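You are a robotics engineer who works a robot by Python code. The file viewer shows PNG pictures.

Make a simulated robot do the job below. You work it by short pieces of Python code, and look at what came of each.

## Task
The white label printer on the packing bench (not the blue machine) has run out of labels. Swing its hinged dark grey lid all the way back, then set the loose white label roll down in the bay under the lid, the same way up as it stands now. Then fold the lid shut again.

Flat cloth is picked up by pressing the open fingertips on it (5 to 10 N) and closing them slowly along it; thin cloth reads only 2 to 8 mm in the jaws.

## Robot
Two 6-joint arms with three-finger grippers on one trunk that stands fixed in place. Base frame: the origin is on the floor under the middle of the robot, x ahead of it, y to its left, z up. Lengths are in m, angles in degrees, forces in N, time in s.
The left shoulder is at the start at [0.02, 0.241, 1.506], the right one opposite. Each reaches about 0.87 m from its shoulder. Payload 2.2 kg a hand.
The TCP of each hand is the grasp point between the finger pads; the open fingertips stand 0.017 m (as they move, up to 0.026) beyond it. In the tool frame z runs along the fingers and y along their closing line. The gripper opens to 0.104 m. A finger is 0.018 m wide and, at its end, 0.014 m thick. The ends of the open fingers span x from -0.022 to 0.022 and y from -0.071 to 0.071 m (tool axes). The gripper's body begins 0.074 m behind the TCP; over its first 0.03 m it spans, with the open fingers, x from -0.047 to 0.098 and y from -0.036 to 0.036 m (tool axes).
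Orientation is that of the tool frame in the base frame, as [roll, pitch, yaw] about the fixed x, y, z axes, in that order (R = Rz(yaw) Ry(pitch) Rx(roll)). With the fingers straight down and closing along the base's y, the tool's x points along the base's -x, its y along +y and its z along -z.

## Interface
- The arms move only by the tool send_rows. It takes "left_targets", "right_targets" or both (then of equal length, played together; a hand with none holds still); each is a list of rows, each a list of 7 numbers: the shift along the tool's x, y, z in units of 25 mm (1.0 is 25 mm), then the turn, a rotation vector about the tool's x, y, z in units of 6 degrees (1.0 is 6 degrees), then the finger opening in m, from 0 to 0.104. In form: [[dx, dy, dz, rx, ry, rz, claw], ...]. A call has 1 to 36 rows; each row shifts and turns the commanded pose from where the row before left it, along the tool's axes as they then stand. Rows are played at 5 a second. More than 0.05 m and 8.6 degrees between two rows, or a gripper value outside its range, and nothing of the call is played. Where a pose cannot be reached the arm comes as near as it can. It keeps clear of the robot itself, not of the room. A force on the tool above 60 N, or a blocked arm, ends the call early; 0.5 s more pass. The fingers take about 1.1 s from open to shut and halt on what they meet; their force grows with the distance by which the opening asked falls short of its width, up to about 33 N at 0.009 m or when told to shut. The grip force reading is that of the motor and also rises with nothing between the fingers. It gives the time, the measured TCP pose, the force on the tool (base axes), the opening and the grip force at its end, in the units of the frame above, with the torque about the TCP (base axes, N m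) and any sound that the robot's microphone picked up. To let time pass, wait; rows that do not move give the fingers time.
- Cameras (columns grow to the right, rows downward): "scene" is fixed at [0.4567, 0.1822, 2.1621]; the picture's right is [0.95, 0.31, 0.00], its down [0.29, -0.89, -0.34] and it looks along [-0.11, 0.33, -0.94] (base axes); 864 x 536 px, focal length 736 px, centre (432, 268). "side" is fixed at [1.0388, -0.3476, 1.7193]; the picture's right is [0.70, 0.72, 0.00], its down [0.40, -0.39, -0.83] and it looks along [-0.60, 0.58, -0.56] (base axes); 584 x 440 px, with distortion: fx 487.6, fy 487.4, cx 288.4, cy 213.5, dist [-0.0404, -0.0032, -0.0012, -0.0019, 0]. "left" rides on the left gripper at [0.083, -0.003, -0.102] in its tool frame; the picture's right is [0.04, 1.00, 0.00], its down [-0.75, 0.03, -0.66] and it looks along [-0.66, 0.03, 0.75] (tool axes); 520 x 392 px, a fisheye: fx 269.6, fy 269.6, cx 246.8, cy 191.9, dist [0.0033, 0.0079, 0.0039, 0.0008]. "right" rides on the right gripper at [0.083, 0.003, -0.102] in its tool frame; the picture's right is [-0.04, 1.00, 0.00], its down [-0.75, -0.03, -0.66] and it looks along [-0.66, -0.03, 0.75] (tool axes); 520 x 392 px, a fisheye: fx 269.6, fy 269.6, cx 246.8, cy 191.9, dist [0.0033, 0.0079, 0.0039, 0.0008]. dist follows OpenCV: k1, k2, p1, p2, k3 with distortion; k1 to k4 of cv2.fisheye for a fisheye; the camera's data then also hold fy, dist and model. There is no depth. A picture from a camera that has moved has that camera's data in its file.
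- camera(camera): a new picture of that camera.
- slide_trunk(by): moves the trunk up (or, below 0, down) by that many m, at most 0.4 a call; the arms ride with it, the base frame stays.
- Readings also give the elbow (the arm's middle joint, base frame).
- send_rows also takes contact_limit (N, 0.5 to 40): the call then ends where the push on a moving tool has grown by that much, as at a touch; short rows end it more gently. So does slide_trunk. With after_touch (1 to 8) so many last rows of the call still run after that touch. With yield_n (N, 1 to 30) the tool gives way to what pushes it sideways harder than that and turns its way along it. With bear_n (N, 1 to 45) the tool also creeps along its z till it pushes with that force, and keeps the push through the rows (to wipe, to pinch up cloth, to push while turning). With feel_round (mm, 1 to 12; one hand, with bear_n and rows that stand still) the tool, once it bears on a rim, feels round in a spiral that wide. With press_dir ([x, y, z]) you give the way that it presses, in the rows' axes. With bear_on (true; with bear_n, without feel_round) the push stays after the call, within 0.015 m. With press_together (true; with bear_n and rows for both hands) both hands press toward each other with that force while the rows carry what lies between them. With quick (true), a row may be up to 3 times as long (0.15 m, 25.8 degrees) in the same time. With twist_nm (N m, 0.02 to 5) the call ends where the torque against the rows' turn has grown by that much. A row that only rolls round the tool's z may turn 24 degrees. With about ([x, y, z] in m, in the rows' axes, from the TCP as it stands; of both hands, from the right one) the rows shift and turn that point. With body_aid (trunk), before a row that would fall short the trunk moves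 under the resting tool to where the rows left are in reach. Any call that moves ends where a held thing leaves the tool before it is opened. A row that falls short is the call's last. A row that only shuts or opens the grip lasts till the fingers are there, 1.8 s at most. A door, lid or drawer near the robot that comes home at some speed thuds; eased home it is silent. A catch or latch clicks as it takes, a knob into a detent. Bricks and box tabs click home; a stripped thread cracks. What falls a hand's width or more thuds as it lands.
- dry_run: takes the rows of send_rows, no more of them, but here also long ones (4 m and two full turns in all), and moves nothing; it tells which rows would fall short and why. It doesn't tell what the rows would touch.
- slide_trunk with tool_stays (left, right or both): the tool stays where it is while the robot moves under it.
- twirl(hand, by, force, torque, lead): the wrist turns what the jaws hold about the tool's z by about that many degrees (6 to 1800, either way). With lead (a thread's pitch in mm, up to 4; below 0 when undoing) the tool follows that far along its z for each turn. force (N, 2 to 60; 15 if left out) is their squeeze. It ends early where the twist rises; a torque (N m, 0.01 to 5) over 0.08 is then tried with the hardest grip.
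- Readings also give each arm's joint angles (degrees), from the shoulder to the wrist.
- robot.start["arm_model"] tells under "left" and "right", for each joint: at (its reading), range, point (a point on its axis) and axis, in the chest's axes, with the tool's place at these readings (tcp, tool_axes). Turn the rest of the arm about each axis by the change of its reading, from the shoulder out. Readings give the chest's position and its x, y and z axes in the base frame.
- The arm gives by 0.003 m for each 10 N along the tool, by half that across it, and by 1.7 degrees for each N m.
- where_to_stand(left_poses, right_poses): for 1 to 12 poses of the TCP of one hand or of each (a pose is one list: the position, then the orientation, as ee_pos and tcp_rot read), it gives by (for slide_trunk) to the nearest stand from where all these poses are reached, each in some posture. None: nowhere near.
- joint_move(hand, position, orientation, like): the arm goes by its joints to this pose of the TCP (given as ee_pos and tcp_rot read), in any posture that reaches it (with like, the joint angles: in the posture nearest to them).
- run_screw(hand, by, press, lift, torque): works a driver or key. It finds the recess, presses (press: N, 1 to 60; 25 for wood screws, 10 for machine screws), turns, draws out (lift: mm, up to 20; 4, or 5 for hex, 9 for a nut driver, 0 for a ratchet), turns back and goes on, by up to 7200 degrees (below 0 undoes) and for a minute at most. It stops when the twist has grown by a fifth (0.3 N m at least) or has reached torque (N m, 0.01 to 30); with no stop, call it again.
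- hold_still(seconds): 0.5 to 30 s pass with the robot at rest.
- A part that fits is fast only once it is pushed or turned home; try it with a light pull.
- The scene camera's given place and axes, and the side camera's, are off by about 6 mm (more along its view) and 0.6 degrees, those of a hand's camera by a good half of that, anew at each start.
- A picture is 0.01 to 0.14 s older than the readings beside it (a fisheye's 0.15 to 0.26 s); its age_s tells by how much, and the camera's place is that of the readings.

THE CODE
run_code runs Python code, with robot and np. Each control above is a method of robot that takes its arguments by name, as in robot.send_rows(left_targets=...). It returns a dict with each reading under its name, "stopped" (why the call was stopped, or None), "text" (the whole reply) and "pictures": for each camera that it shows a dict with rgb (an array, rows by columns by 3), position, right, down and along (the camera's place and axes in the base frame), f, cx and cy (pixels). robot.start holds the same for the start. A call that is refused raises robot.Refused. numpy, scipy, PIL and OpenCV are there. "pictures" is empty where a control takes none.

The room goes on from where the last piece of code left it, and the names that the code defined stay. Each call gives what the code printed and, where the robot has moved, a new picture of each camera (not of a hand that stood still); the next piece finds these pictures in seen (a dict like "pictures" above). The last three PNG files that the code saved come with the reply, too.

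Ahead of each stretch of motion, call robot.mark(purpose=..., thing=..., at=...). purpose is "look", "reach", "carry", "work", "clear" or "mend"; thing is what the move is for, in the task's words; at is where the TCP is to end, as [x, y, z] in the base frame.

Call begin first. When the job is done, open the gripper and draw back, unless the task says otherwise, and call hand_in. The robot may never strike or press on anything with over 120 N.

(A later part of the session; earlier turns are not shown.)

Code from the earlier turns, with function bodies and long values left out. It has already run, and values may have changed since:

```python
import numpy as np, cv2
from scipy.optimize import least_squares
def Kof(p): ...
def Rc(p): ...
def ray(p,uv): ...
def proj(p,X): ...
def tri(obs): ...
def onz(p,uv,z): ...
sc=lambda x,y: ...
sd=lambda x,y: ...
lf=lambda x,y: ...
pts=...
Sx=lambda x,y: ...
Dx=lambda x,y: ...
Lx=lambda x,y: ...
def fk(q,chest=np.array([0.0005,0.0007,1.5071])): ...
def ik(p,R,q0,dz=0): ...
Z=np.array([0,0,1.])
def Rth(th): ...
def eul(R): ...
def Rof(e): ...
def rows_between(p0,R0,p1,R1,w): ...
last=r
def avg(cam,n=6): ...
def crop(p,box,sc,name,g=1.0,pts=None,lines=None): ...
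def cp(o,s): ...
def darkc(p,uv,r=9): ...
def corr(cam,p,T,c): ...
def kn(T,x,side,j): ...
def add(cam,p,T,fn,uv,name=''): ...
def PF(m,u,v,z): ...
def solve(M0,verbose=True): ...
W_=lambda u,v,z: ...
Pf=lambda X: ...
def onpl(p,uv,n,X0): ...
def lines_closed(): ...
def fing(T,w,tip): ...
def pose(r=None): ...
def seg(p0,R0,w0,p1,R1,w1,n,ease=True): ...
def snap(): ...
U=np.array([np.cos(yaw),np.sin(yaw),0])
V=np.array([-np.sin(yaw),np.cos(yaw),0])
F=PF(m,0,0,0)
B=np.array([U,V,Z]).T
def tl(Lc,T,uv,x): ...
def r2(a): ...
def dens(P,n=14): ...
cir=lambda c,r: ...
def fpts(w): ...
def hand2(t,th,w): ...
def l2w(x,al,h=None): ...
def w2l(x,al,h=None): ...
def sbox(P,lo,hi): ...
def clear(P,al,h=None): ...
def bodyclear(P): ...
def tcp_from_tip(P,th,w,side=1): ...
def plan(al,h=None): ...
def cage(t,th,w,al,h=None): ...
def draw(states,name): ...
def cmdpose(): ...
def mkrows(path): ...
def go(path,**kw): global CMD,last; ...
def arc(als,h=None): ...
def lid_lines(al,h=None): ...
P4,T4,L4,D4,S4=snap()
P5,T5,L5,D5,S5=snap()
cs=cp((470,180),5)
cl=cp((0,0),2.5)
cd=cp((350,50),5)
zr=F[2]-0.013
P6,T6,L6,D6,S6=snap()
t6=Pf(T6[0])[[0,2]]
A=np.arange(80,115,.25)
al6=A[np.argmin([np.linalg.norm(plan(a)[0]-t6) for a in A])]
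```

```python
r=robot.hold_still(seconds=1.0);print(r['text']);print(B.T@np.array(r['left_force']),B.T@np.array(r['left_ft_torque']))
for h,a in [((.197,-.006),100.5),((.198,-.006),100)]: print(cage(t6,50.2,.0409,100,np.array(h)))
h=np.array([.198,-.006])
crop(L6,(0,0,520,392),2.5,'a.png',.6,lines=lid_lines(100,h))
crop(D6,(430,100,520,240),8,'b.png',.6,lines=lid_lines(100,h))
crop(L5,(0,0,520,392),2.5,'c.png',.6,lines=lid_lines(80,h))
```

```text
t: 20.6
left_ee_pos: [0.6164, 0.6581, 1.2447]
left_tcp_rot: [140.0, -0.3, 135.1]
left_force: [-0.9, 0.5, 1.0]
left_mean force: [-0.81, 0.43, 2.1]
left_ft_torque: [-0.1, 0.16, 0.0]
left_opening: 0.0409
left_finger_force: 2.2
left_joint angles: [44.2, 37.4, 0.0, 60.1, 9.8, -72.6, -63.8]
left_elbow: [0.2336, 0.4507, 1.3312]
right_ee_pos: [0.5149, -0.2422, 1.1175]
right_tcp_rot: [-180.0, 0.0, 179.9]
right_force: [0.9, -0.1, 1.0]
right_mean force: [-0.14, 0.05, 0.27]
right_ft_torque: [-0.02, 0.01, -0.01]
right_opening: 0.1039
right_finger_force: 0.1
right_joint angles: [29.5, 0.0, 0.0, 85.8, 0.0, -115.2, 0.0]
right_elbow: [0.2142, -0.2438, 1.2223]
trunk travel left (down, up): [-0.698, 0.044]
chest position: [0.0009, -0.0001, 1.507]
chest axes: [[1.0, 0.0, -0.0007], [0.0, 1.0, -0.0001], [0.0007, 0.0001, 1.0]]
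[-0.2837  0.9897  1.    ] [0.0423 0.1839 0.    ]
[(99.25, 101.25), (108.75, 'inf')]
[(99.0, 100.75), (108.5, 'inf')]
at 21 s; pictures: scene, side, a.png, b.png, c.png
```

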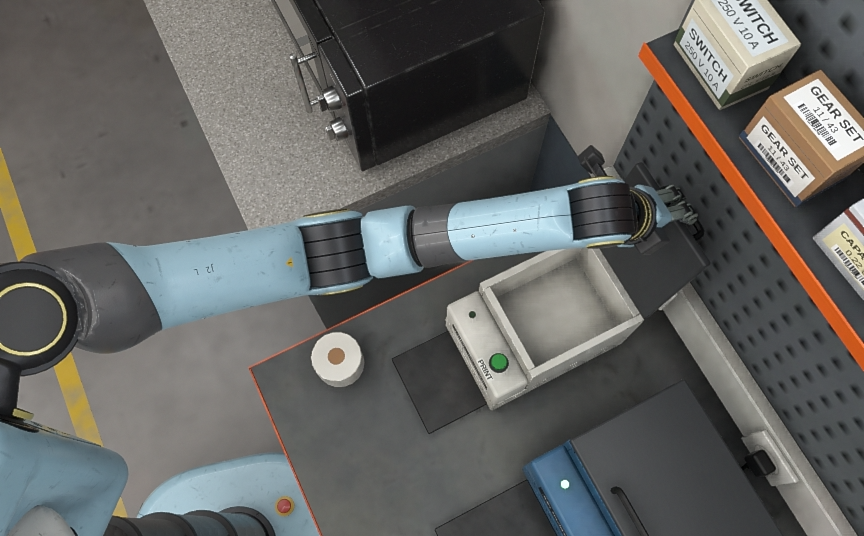

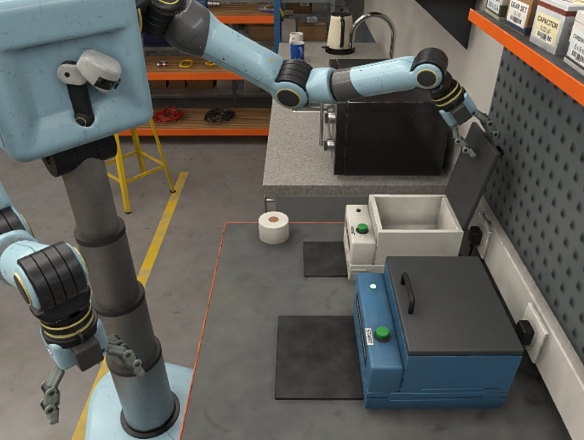

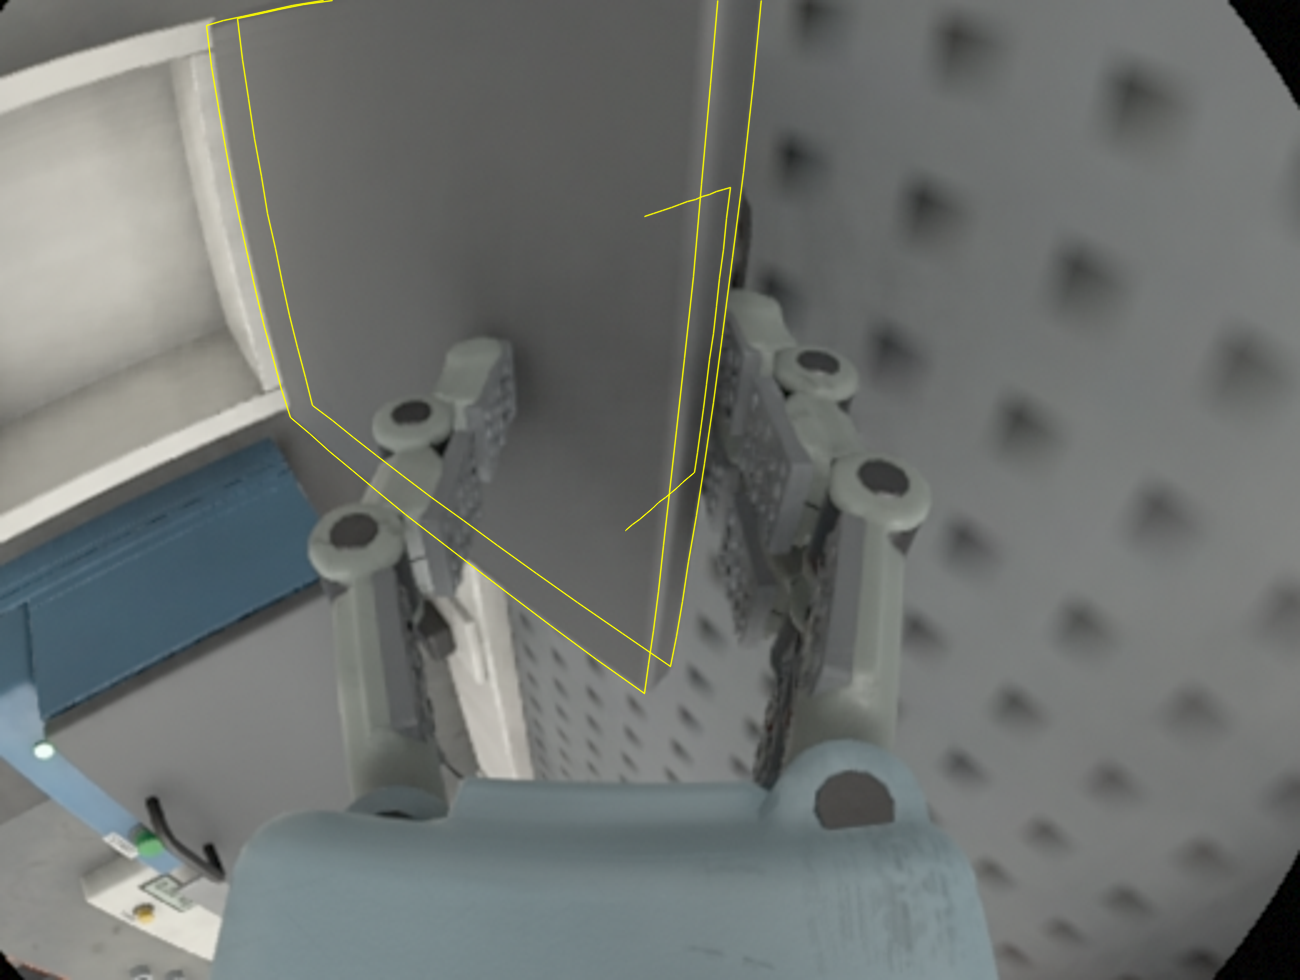

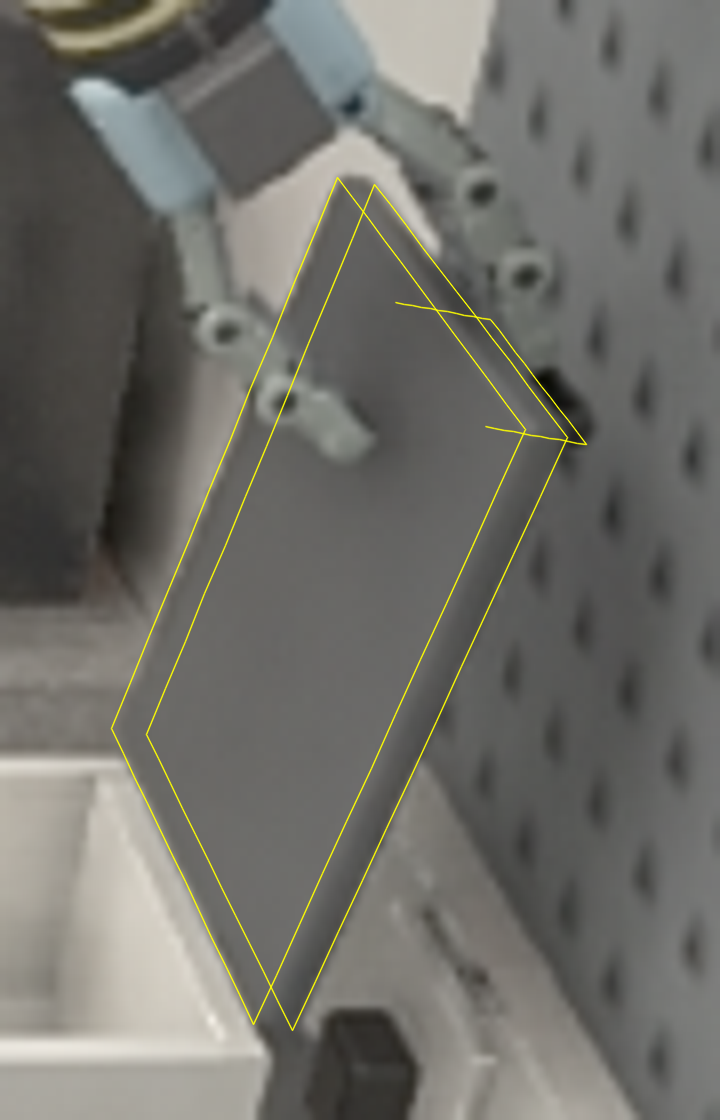

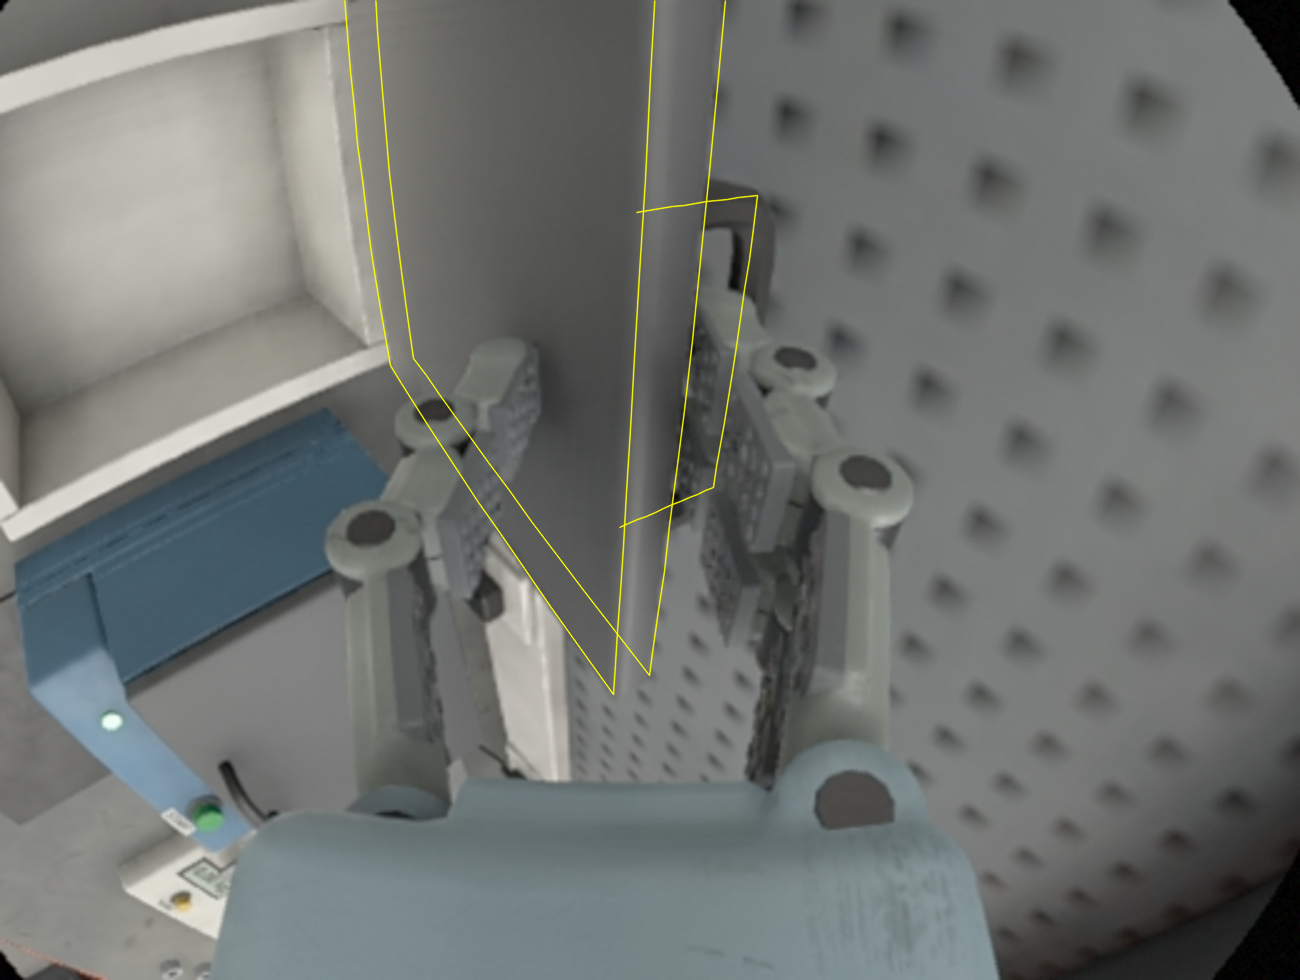

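```python
print('pegboard',Pf(onz(S6,(613.5,165.1),1.045)))
HG=np.array([.198,-.006])
def plan2(al,w,aq=.034,nq=-.0135,th=50):
    return tcp_from_tip(l2w([aq,nq],al),th,w,side=-1),th,w
Q=hand2(t6,50.1,.0409)[1][0];print('near tip now',w2l(Q,99.7))
path=[]
for al,w,aq in [(100.3,.045,.035),(101.5,.049,.036),(103,.05,.0365),(104.5,.05,.0365),(106,.05,.036),(107.5,.05,.036),(109,.05,.036),(110.5,.05,.036)]:
    t,th,w=plan2(al,w,aq);print(al,t,cage(t,th,w,al),np.vstack(hand2(t,th,w))[:,0].max());path.append((W_(t[0],.001,t[1]),Rth(th),w))
go(path,contact_limit=4)
P7,T7,L7,D7,S7=snap()
t7=Pf(T7[0])[[0,2]];cg=cage(t7,50,last['left_opening'],104);print(cg,B.T@np.array(last['left_force']),B.T@np.array(last['left_ft_torque']));al7=cg[0][0]
crop(L7,(0,0,520,392),2.5,'a.png',.7,lines=lid_lines(al7))
crop(D7,(430,100,520,240),8,'b.png',.6,lines=lid_lines(al7))
crop(S7,(520,140,740,360),5,'c.png',.7,lines=lid_lines(al7))
```

```text
pegboard [ 0.299   0.1675 -0.0172]
near tip now [ 0.0395 -0.0145]
100.3 [0.2222 0.1878] [(99.8, 'inf')] 0.2632994151531608
101.5 [0.227  0.1875] [(101.0, 'inf')] 0.2693261212945863
103 [0.2315 0.1866] [(102.5, 'inf')] 0.2741103046496455
104.5 [0.2356 0.1858] [(104.0, 'inf')] 0.278263748210957
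106 [0.2399 0.1854] [(105.5, 'inf')] 0.282532273781817
107.5 [0.244  0.1844] [(107.0, 'inf')] 0.28664994724808107
109 [0.2481 0.1832] [(108.5, 'inf')] 0.290739136564065
110.5 [0.2522 0.182 ] [(110.0, 'inf')] 0.2947970392036713
t: 21.5
left_ee_pos: [0.6168, 0.6607, 1.2453]
left_tcp_rot: [140.4, -0.1, 135.0]
left_force: [-0.9, -0.1, 0.3]
left_ft_torque: [-0.02, 0.01, 0.02]
left_opening: 0.0489
left_finger_force: 0.1
left_joint angles: [44.9, 37.3, 0.0, 59.1, 9.8, -72.5, -64.3]
left_elbow: [0.2335, 0.4488, 1.3346]
trunk travel left (down, up): [-0.698, 0.044]
chest position: [0.0013, 0.0001, 1.507]
stopped in row 2 (left hand): the force on the tool changed by as much as was asked; the commanded pose now lies on the row's line, as far along as the tool got
stopped stopped in row 2 (left hand): the force on the tool changed by as much as was asked; the commanded pose now lies on the row's line, as far along as the tool got | tcp [0.2193 0.0023 0.1831] aim [0.2522 0.001  0.182 ] roterr [0.4    0.1081 0.0265]
[(98.75, 103.25), (108.75, 'inf')] [-0.7076  0.5651  0.3   ] [-0.0071  0.0212  0.02  ]
at 22 s; pictures: scene, left, side, a.png, b.png, c.png
```

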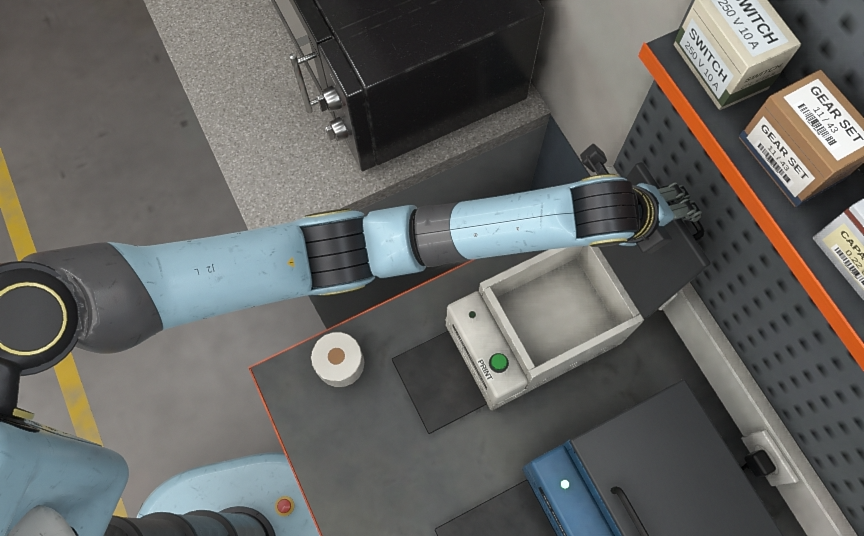

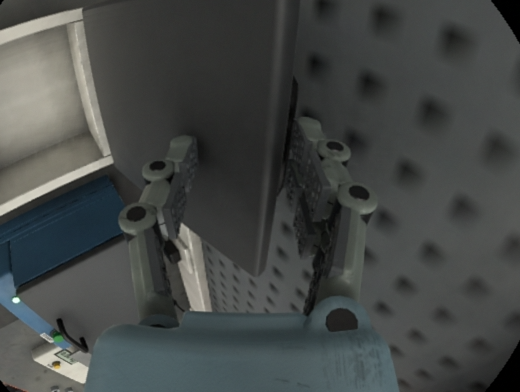

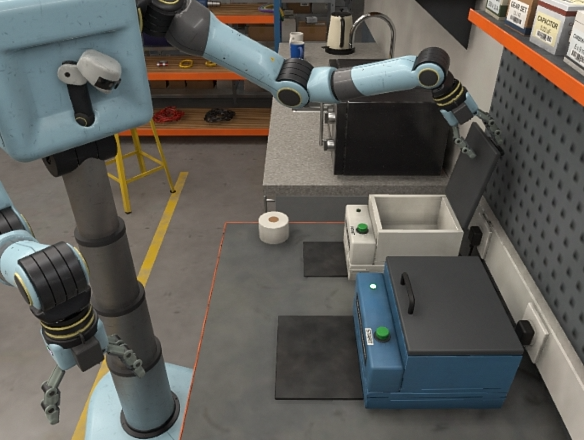

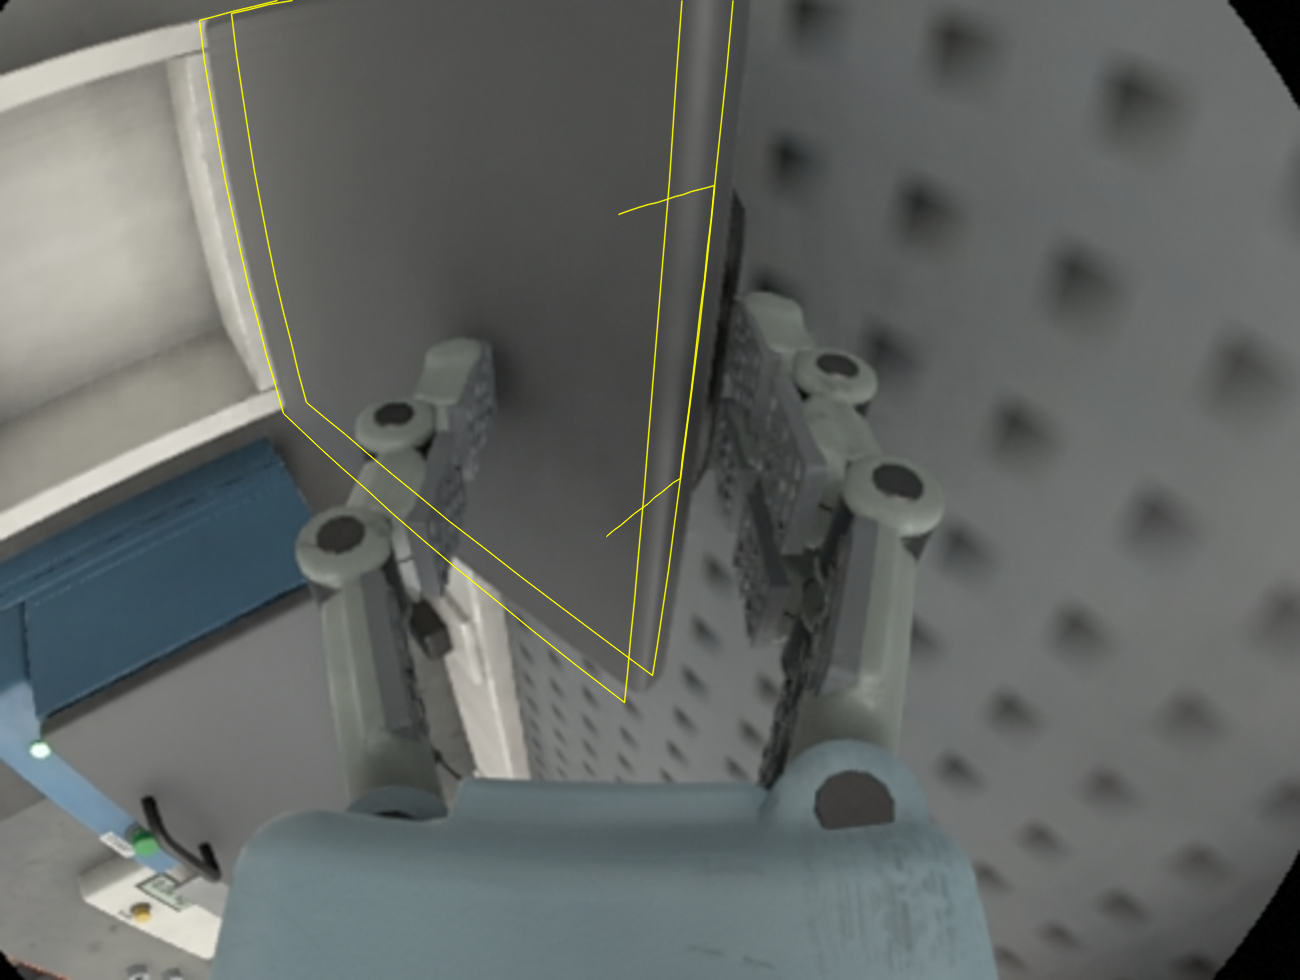

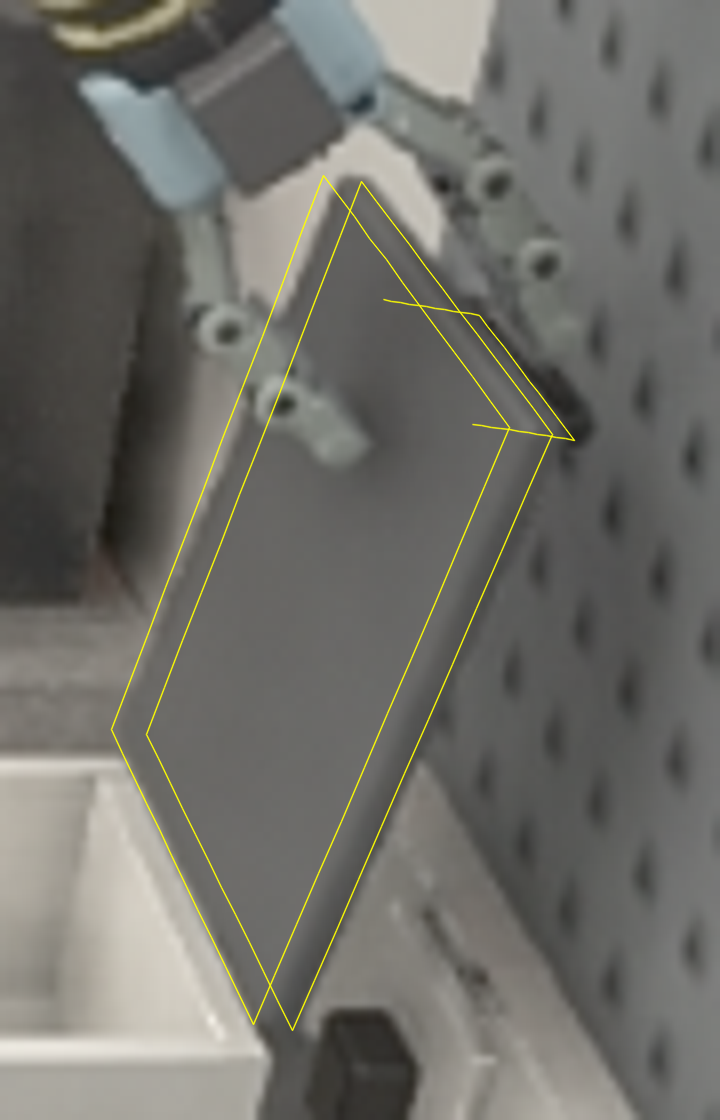

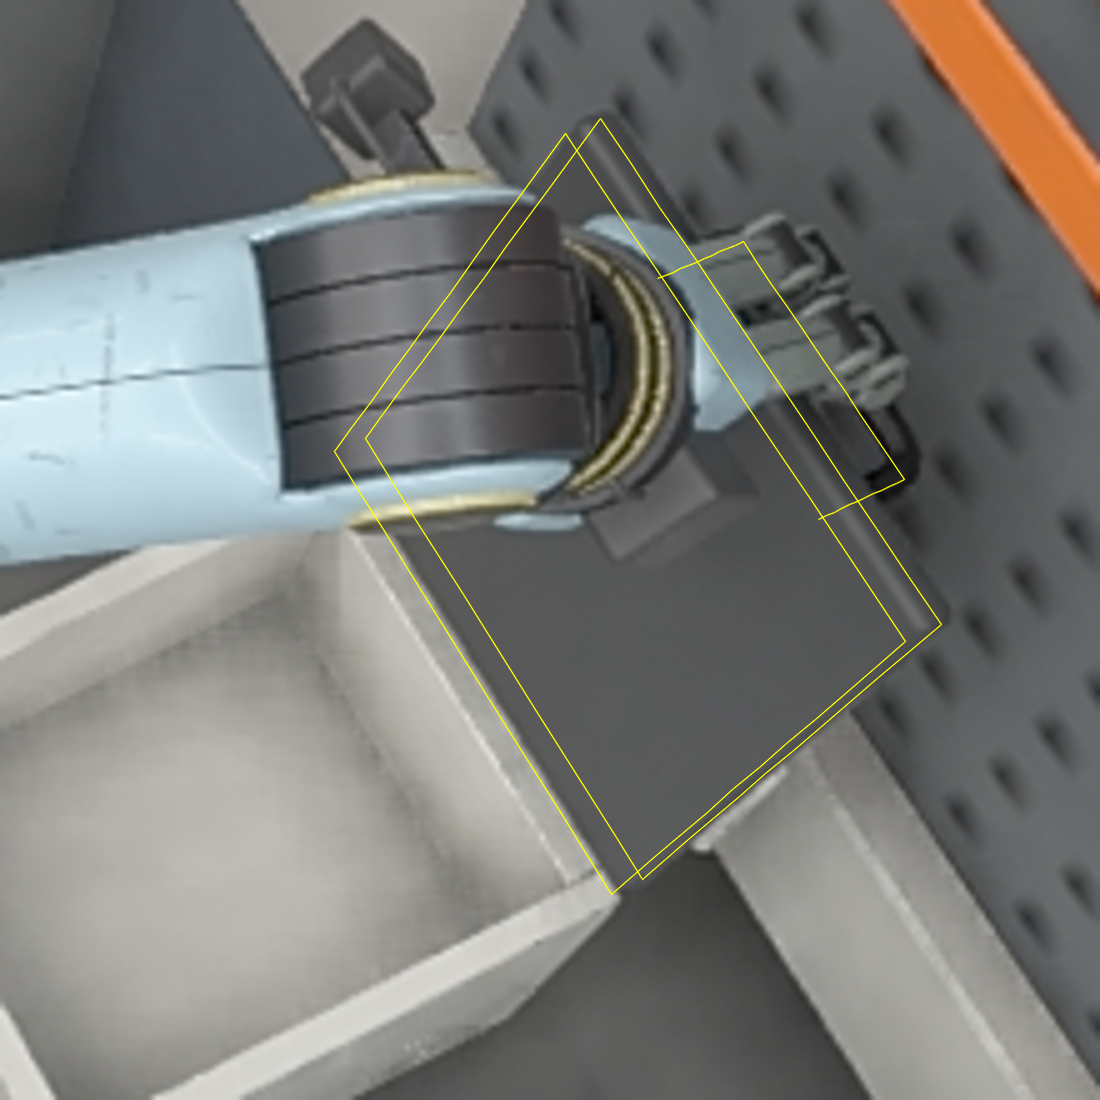

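```python
aq=w2l(hand2(t7,50.2,.049)[1][0],99.7)[0];path=[]
for al in [100.5,101.5,102.5,103.5,104.5,106,107.5,109]:
    t,th,w=plan2(al,.049,aq);path.append((W_(t[0],.0015,t[1]),Rth(th),w))
go(path,contact_limit=4)
P8,T8,L8,D8,S8=snap()
t8=Pf(T8[0])[[0,2]];cg=cage(t8,50,last['left_opening'],104);print(cg,B.T@np.array(last['left_force']),B.T@np.array(last['left_ft_torque']))
crop(D8,(430,100,520,240),8,'b.png',.6,lines=lid_lines(100))
crop(S8,(520,140,740,360),5,'c.png',.7,lines=lid_lines(100))
```

```text
t: 22.5
left_ee_pos: [0.6195, 0.6607, 1.2459]
left_tcp_rot: [140.4, -0.2, 135.0]
left_force: [-1.6, -0.6, -0.7]
left_ft_torque: [-0.06, 0.04, 0.0]
left_opening: 0.0492
left_finger_force: 1.0
left_joint angles: [45.5, 37.1, 0.0, 58.2, 9.7, -72.2, -64.6]
left_elbow: [0.2363, 0.4481, 1.3359]
trunk travel left (down, up): [-0.698, 0.044]
chest position: [0.0008, -0.0005, 1.507]
stopped in row 3 (left hand): the force on the tool changed by as much as was asked; the commanded pose now lies on the row's line, as far along as the tool got
stopped stopped in row 3 (left hand): the force on the tool changed by as much as was asked; the commanded pose now lies on the row's line, as far along as the tool got | tcp [0.2213 0.0004 0.1837] aim [0.2459 0.0015 0.1777] roterr [0.4001 0.1849 0.0905]
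[(99.25, 104.5), (109.0, 'inf')] [-1.5562  0.7058 -0.7   ] [-0.0142  0.0707  0.    ]
at 23 s; pictures: scene, side, b.png, c.png
```

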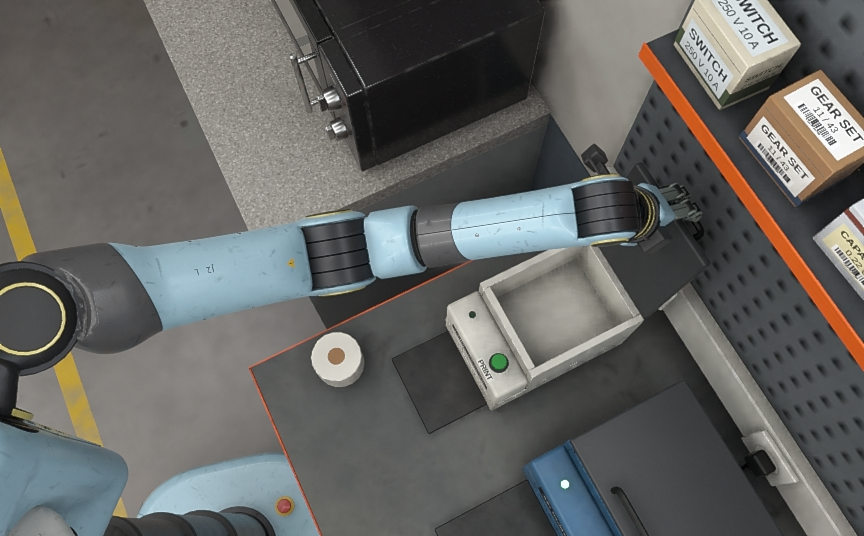

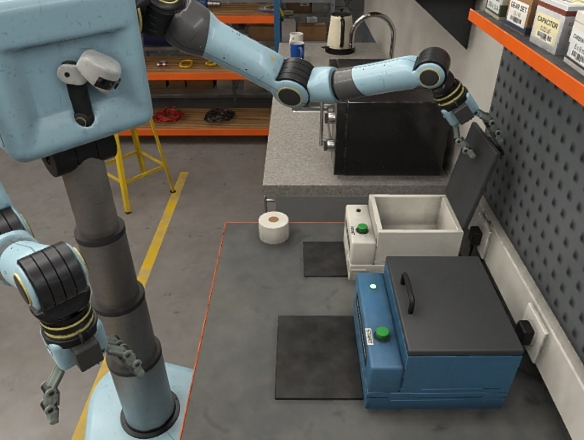

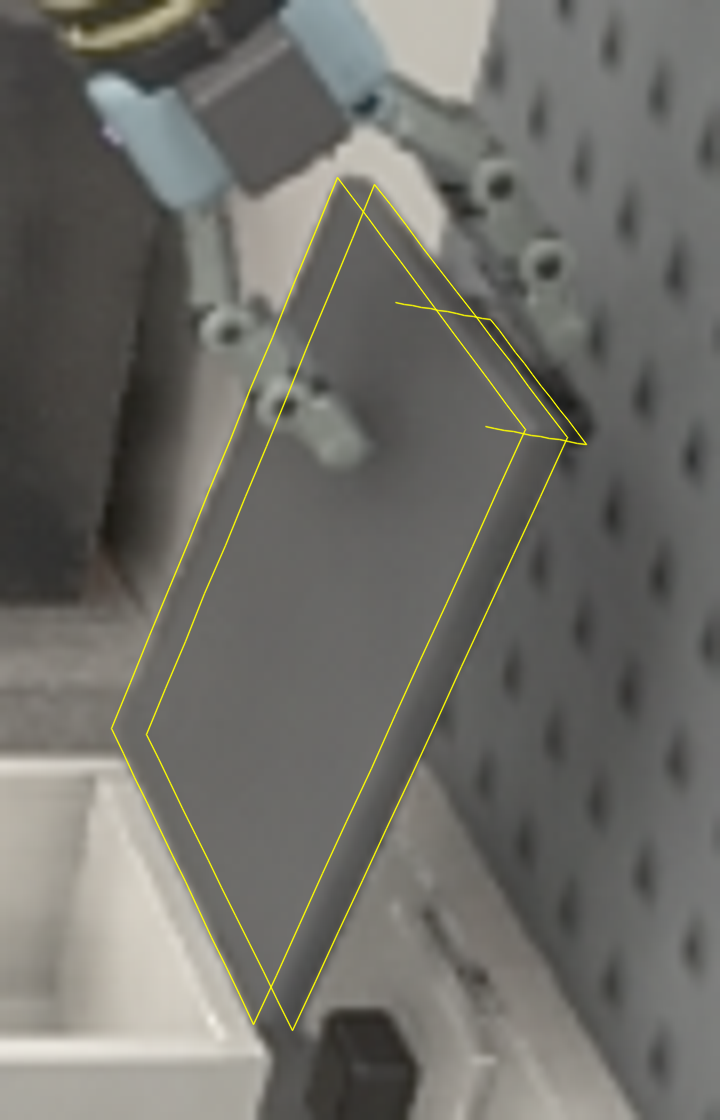

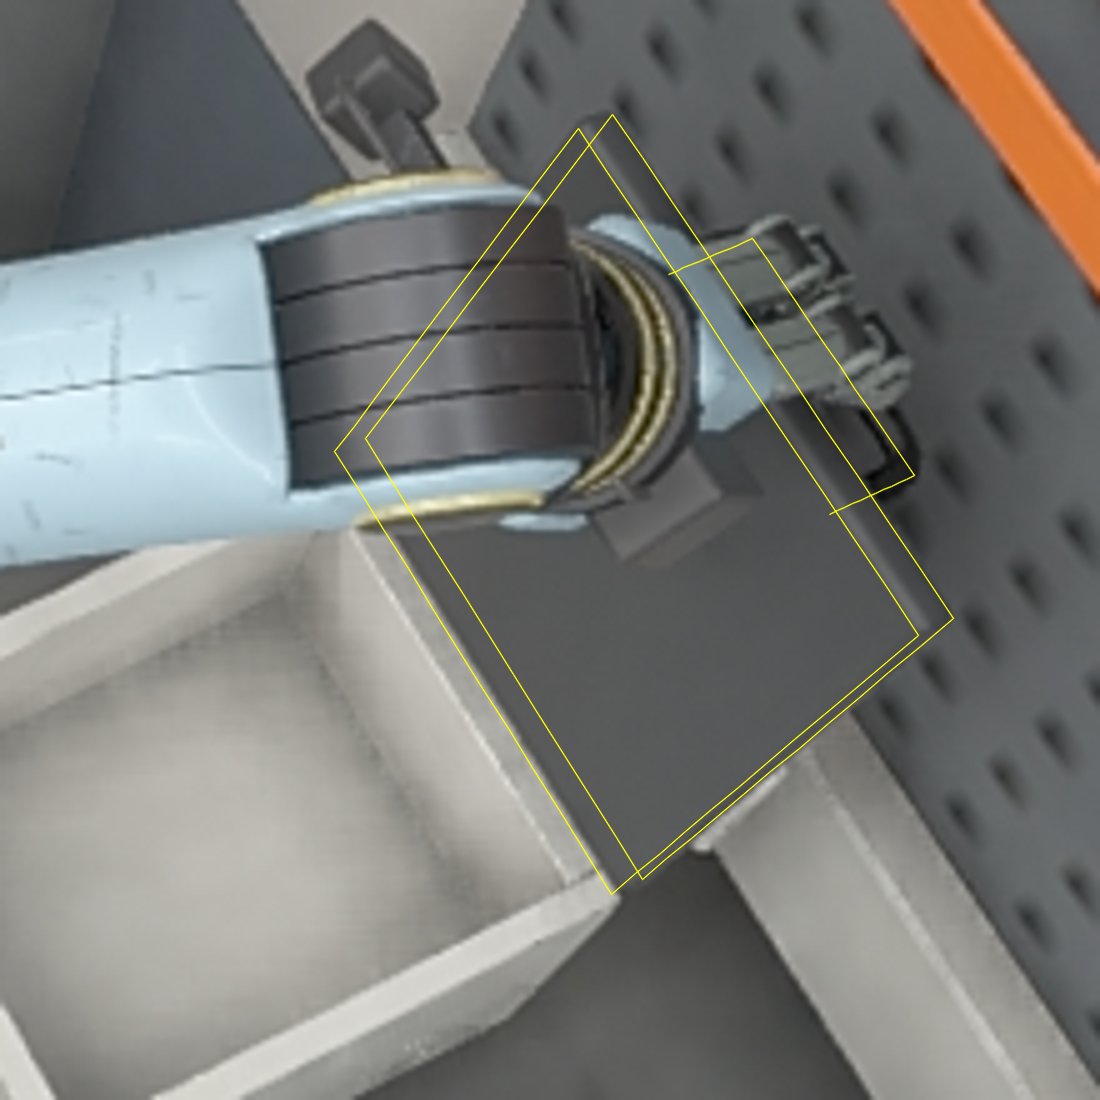

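```python
from scipy import ndimage as ni
from scipy.interpolate import PchipInterpolator
def rim_pts(p,c0,rmin,rmax,angs,thr=None):
    g=np.asarray(p['rgb'],float).mean(2);out=[]
    for a in np.radians(angs):
        rs=np.arange(rmin,rmax,.1);v=ni.map_coordinates(g,[c0[1]+rs*np.sin(a),c0[0]+rs*np.cos(a)],order=3)
        i=np.argmin(ni.gaussian_filter1d(np.gradient(v),4));out.append([c0[0]+rs[i]*np.cos(a),c0[1]+rs[i]*np.sin(a)])
    return np.array(out)
def fitcirc(X):
    r=least_squares(lambda x:np.linalg.norm(X[:,:2]-x[:2],axis=1)-x[2],[*X[:,:2].mean(0),.04],loss='soft_l1',f_scale=.0005);return r.x
RC,e=tri([(S8,pts['rolltop'][0][1]),(D8,pts['rolltop'][1][1])]);print(RC,e,Pf(RC))
print(fitcirc(np.array([onz(S8,u,RC[2]) for u in rim_pts(S8,pts['rolltop'][0][1],18,28,np.arange(0,360,10))])))
# roll's foot, seen from the side
dv=RC-D8['position'];dv[2]=0;dv/=np.linalg.norm(dv);print('foot',onpl(D8,cp((240,195),12)(408,590),dv,RC-.041*dv),'top',onpl(D8,cp((240,195),12)(405,402),dv,RC-.041*dv))
def spline(keys,n):
    K=np.array(keys,float);f=PchipInterpolator(K[:,0],K[:,1:]);out=[]
    for i in range(1,n+1):
        s=i/n;s=.35*s+.65*s*s*(3-2*s);u,v,z,th,w=f(K[0,0]+s*(K[-1,0]-K[0,0]));out.append((W_(u,v,z),Rth(th),float(np.clip(w,0,.104))))
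    return out
def check(path,dz=0,q=None,step=2):
    q=last['left_joint angles'] if q is None else q
    for i,(p,R,w) in enumerate(path):
        q,e=ik(p,R,q,dz)
        if i%step==step-1 or i==len(path)-1: print(i,Pf(p),round(w,3),np.round(q),round(e,3),'elbow',fk(q,np.array([0,0,1.507+dz]))[2][3])
ru,rv,rz=Pf(RC)
pathA=spline([[0,.2213,.001,.184,50,.049],[.055,.184,.001,.222,51,.055],[.16,.08,.012,.195,60,.085],[.36,-.10,.055,.09,78,.104],[.53,ru+.025,rv-.008,rz+.095,89,.104],[.58,ru,rv,rz+.055,90,.104]],22)
check(pathA);print([round(clear(np.vstack(hand2(Pf(p)[[0,2]],np.degrees(np.arcsin(-R[2,2])),w)),99.7),4) for p,R,w in pathA[:7]])
print(np.abs(np.array(mkrows(pathA))).max(0));print(robot.dry_run(left_targets=mkrows(pathA))['text'])
```

```text
[0.2072 0.3994 0.9493] [array([-0.,  0.]), array([ 0., -0.])] [-0.2552  0.1068 -0.113 ]
[0.2071 0.3988 0.0417]
foot [0.2374 0.3716 0.8941] top [0.2375 0.3717 0.9474]
1 [0.2043 0.001  0.2098] 0.051 [ 43.  39.   0.  66.  11. -78. -63.] 0.0 elbow [0.2253 0.4555 1.3331]
3 [0.1715 0.0013 0.2211] 0.058 [ 39.  41.   0.  76.  14. -85. -59.] 0.0 elbow [0.2059 0.4647 1.3231]
5 [0.1164 0.0069 0.2075] 0.076 [ 30.  44.   0.  88.  21. -93. -53.] 0.0 elbow [0.1707 0.48   1.3105]
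7 [0.0544 0.0162 0.1848] 0.089 [ 21.  49.   0.  99.  30. -99. -44.] 0.0 elbow [0.129  0.4997 1.3078]
9 [-0.0086  0.0299  0.1513] 0.098 [ 10.  55.   0. 108.  41. -99. -34.] 0.0 elbow [0.0823 0.5228 1.3193]
11 [-0.0704  0.0466  0.1106] 0.103 [ -4.  62.   0. 115.  49. -93. -24.] 0.0 elbow [0.04   0.5446 1.3456]
13 [-0.1274  0.0633  0.0708] 0.104 [-16.  68.   0. 121.  54. -84. -16.] 0.0 elbow [0.0122 0.5586 1.3739]
15 [-0.1788  0.0809  0.0323] 0.104 [-27.  69.   0. 124.  54. -77. -12.] 0.0 elbow [-0.0083  0.5617  1.3844]
17 [-0.218   0.0947 -0.0039] 0.104 [-32.  63.   0. 124.  49. -77. -14.] 0.0 elbow [-0.0363  0.5476  1.3604]
19 [-0.2425  0.1027 -0.0354] 0.104 [-34.  55.   0. 123.  44. -78. -18.] 0.0 elbow [-0.0642  0.5226  1.3273]
21 [-0.2552  0.1068 -0.058 ] 0.104 [-34.  49.   0. 121.  40. -78. -22.] 0.0 elbow [-0.0811  0.5014  1.3053]
[np.float64(0.0104), np.float64(0.0204), np.float64(0.03), np.float64(0.0357), np.float64(0.0465), np.float64(0.0648), np.float64(0.0877)]
[0.3577 1.4565 0.696  0.5452 0.0308 0.0151 0.104 ]
every row is in reach
at 23 s; pictures: scene, side
```

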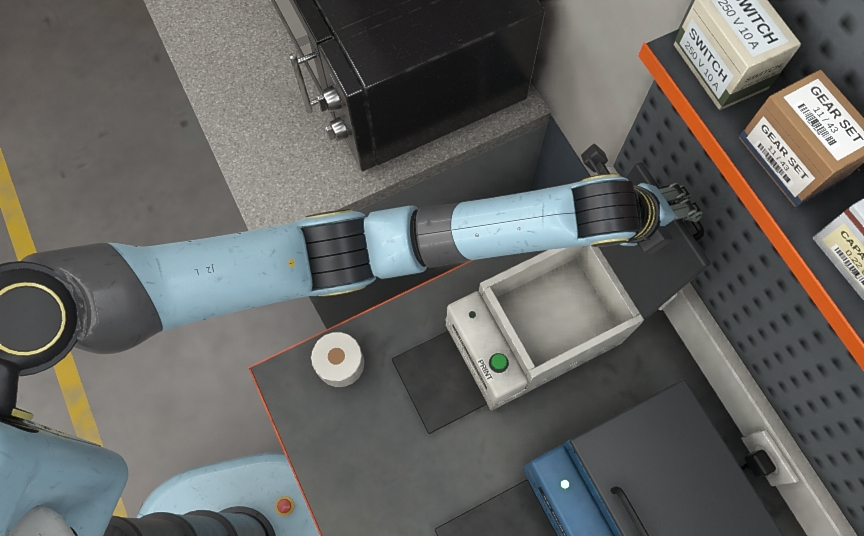

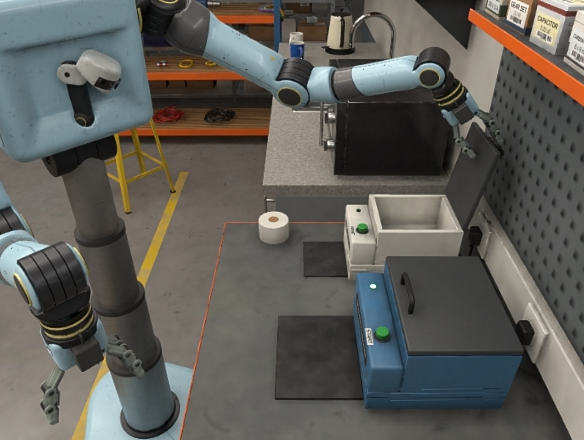

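```python
fl=lambda x:[float(a) for a in x]
robot.mark(purpose="clear",thing="hinged dark grey lid",at=fl(pathA[2][0]))
go(pathA[:3])
if last['stopped'] is None:
    robot.mark(purpose="reach",thing="white label roll",at=fl(RC-0.012*Z))
    go(pathA[3:])
P9,T9,L9,D9,S9=snap()
ring=lambda c,r:[np.c_[cir(c[:2],r),np.full(24,c[2])]]
crop(L9,(60,0,460,300),3,'a.png',.8,pts=[RC],lines=ring(RC,.0417))
crop(D9,(220,130,340,260),7,'b.png',.8)
```

```text
t: 23.6
left_ee_pos: [0.5961, 0.6383, 1.2808]
left_tcp_rot: [139.9, 0.0, 135.1]
left_force: [0.0, 0.0, 0.5]
left_ft_torque: [0.01, 0.01, -0.03]
left_opening: 0.0531
left_finger_force: 0.0
left_joint angles: [40.6, 39.9, 0.0, 72.4, 12.5, -81.5, -60.7]
left_elbow: [0.2175, 0.4598, 1.3277]
trunk travel left (down, up): [-0.698, 0.044]
chest position: [0.0009, 0.0001, 1.507]
stopped None | tcp [0.1889 0.0011 0.2186] aim [0.1903 0.001  0.2208] roterr [-0.8731  0.095  -0.1146]
t: 27.8
left_ee_pos: [0.2084, 0.4005, 0.9996]
left_tcp_rot: [179.3, -0.1, 135.1]
left_force: [-0.5, -0.7, 1.0]
left_ft_torque: [-0.02, 0.01, 0.0]
left_opening: 0.1039
left_finger_force: 0.1
left_joint angles: [-34.0, 48.3, 0.0, 120.2, 38.5, -78.0, -22.2]
left_elbow: [-0.0832, 0.4982, 1.3011]
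trunk travel left (down, up): [-0.698, 0.044]
chest position: [0.0009, -0.0001, 1.507]
stopped None | tcp [-0.2535  0.1067 -0.0626] aim [-0.2552  0.1068 -0.058 ] roterr [-0.6999  0.1009 -0.1483]
at 28 s; pictures: scene, left, side, a.png, b.png
```

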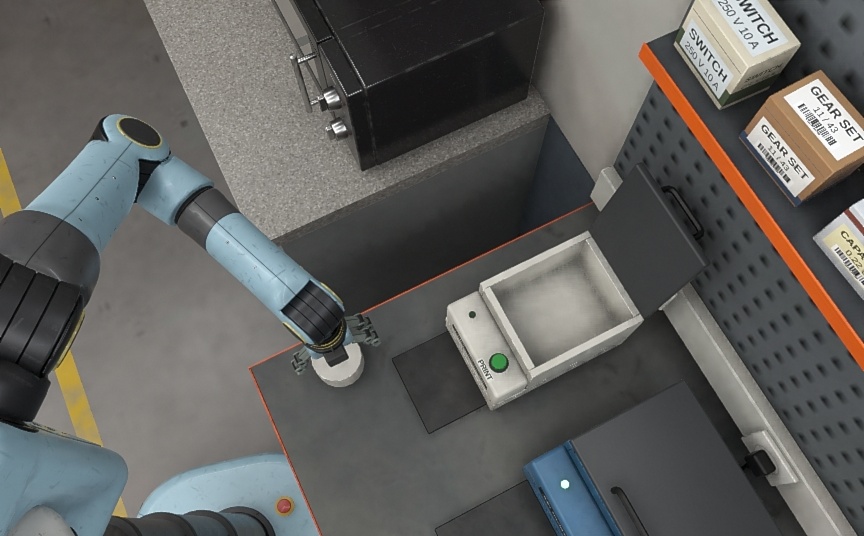

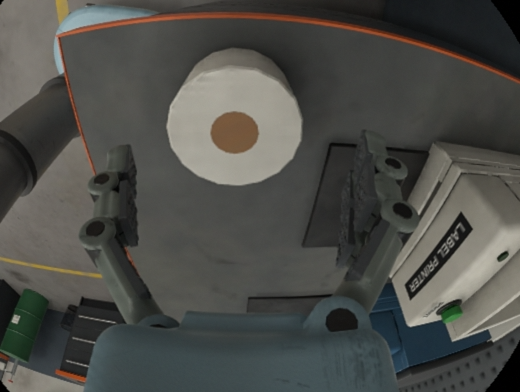

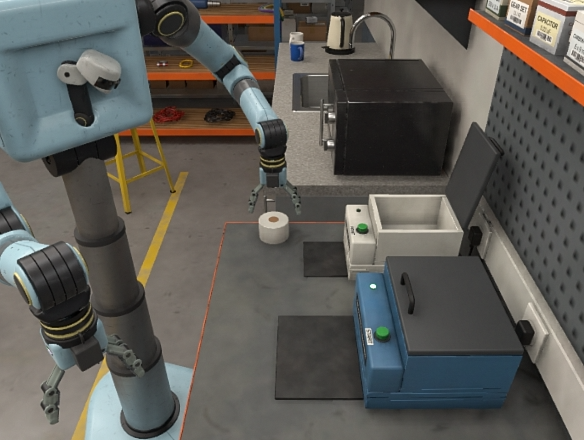

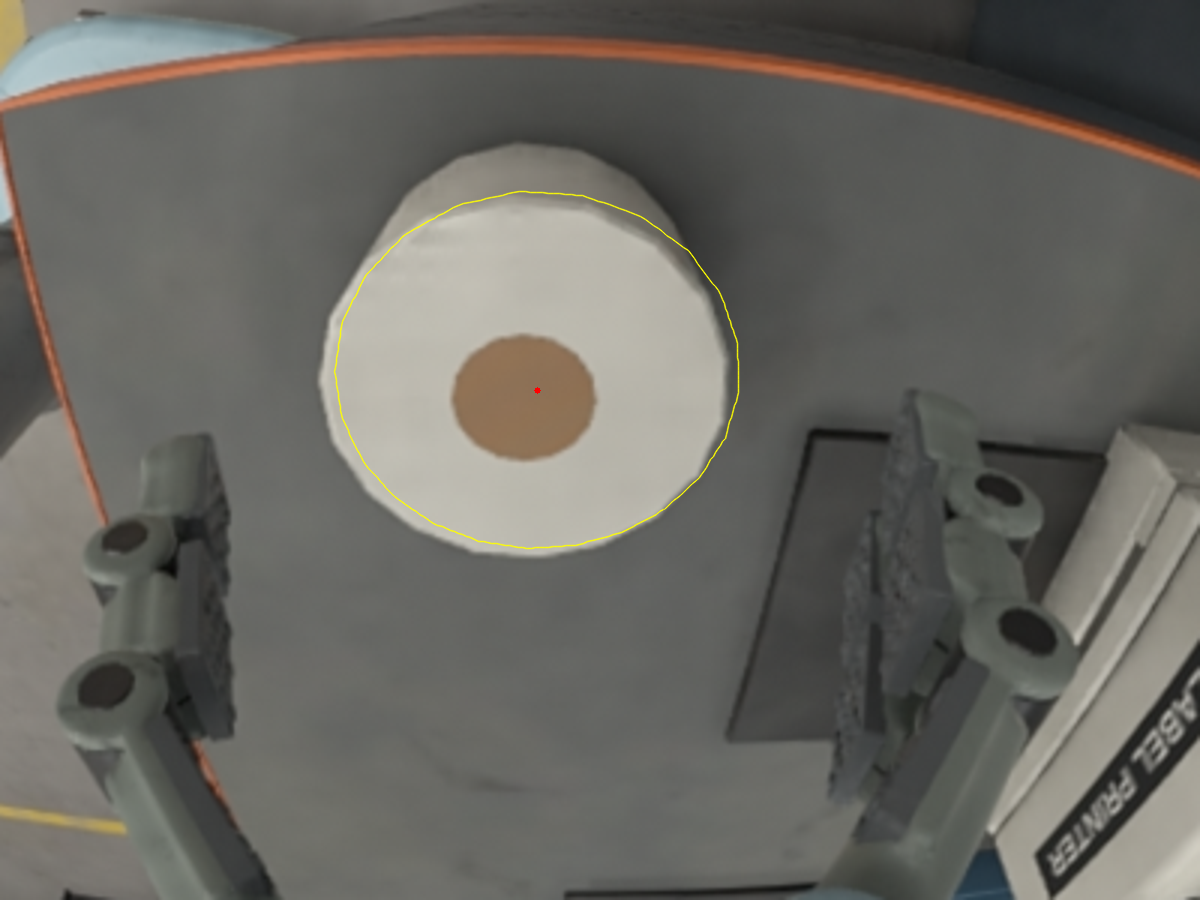

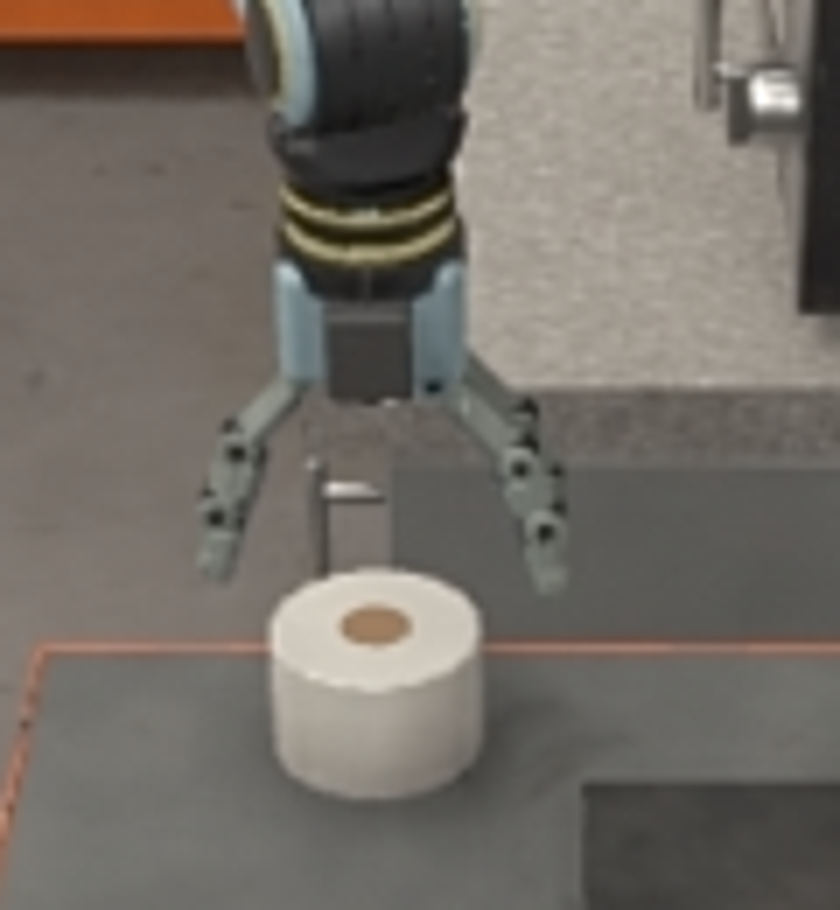

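```python
RCh=onz(L9,cp((60,0),3)(524,400),0.949);print(Pf(RCh),Pf(RC))
RG=.7*RCh+.3*RC;RG[2]=0.949-0.012
CMD=None;p,R=pose()
robot.mark(purpose="reach",thing="white label roll",at=fl(RG))
path=seg(p,R,.104,RG,Rth(90),.104,6)+[(RG,Rth(90),.088),(RG,Rth(90),.076)]
go(path)
P10,T10,L10,D10,S10=snap()
crop(L10,(60,50,460,350),3,'a.png',.8)
crop(D10,(230,160,320,255),10,'b.png',.8)
```

```text
[-0.2578  0.1043 -0.1132] [-0.2552  0.1068 -0.113 ]
t: 30.3
left_ee_pos: [0.2075, 0.397, 0.9364]
left_tcp_rot: [-179.7, 0.0, 135.0]
left_force: [-0.1, 0.0, 1.2]
left_mean force: [-0.45, 0.35, 1.28]
left_ft_torque: [0.08, -0.02, -0.01]
left_opening: 0.09
left_finger_force: 28.1
left_joint angles: [-29.5, 35.8, 0.0, 109.1, 31.8, -76.4, -33.7]
left_elbow: [-0.0906, 0.4408, 1.247]
trunk travel left (down, up): [-0.698, 0.044]
chest position: [0.0009, -0.0001, 1.507]
stopped None | tcp [-0.2566  0.1049 -0.1258] aim [-0.257   0.1051 -0.1252] roterr [ 0.3    -0.0001 -0.0489]
at 30 s; pictures: scene, left, side, a.png, b.png
```

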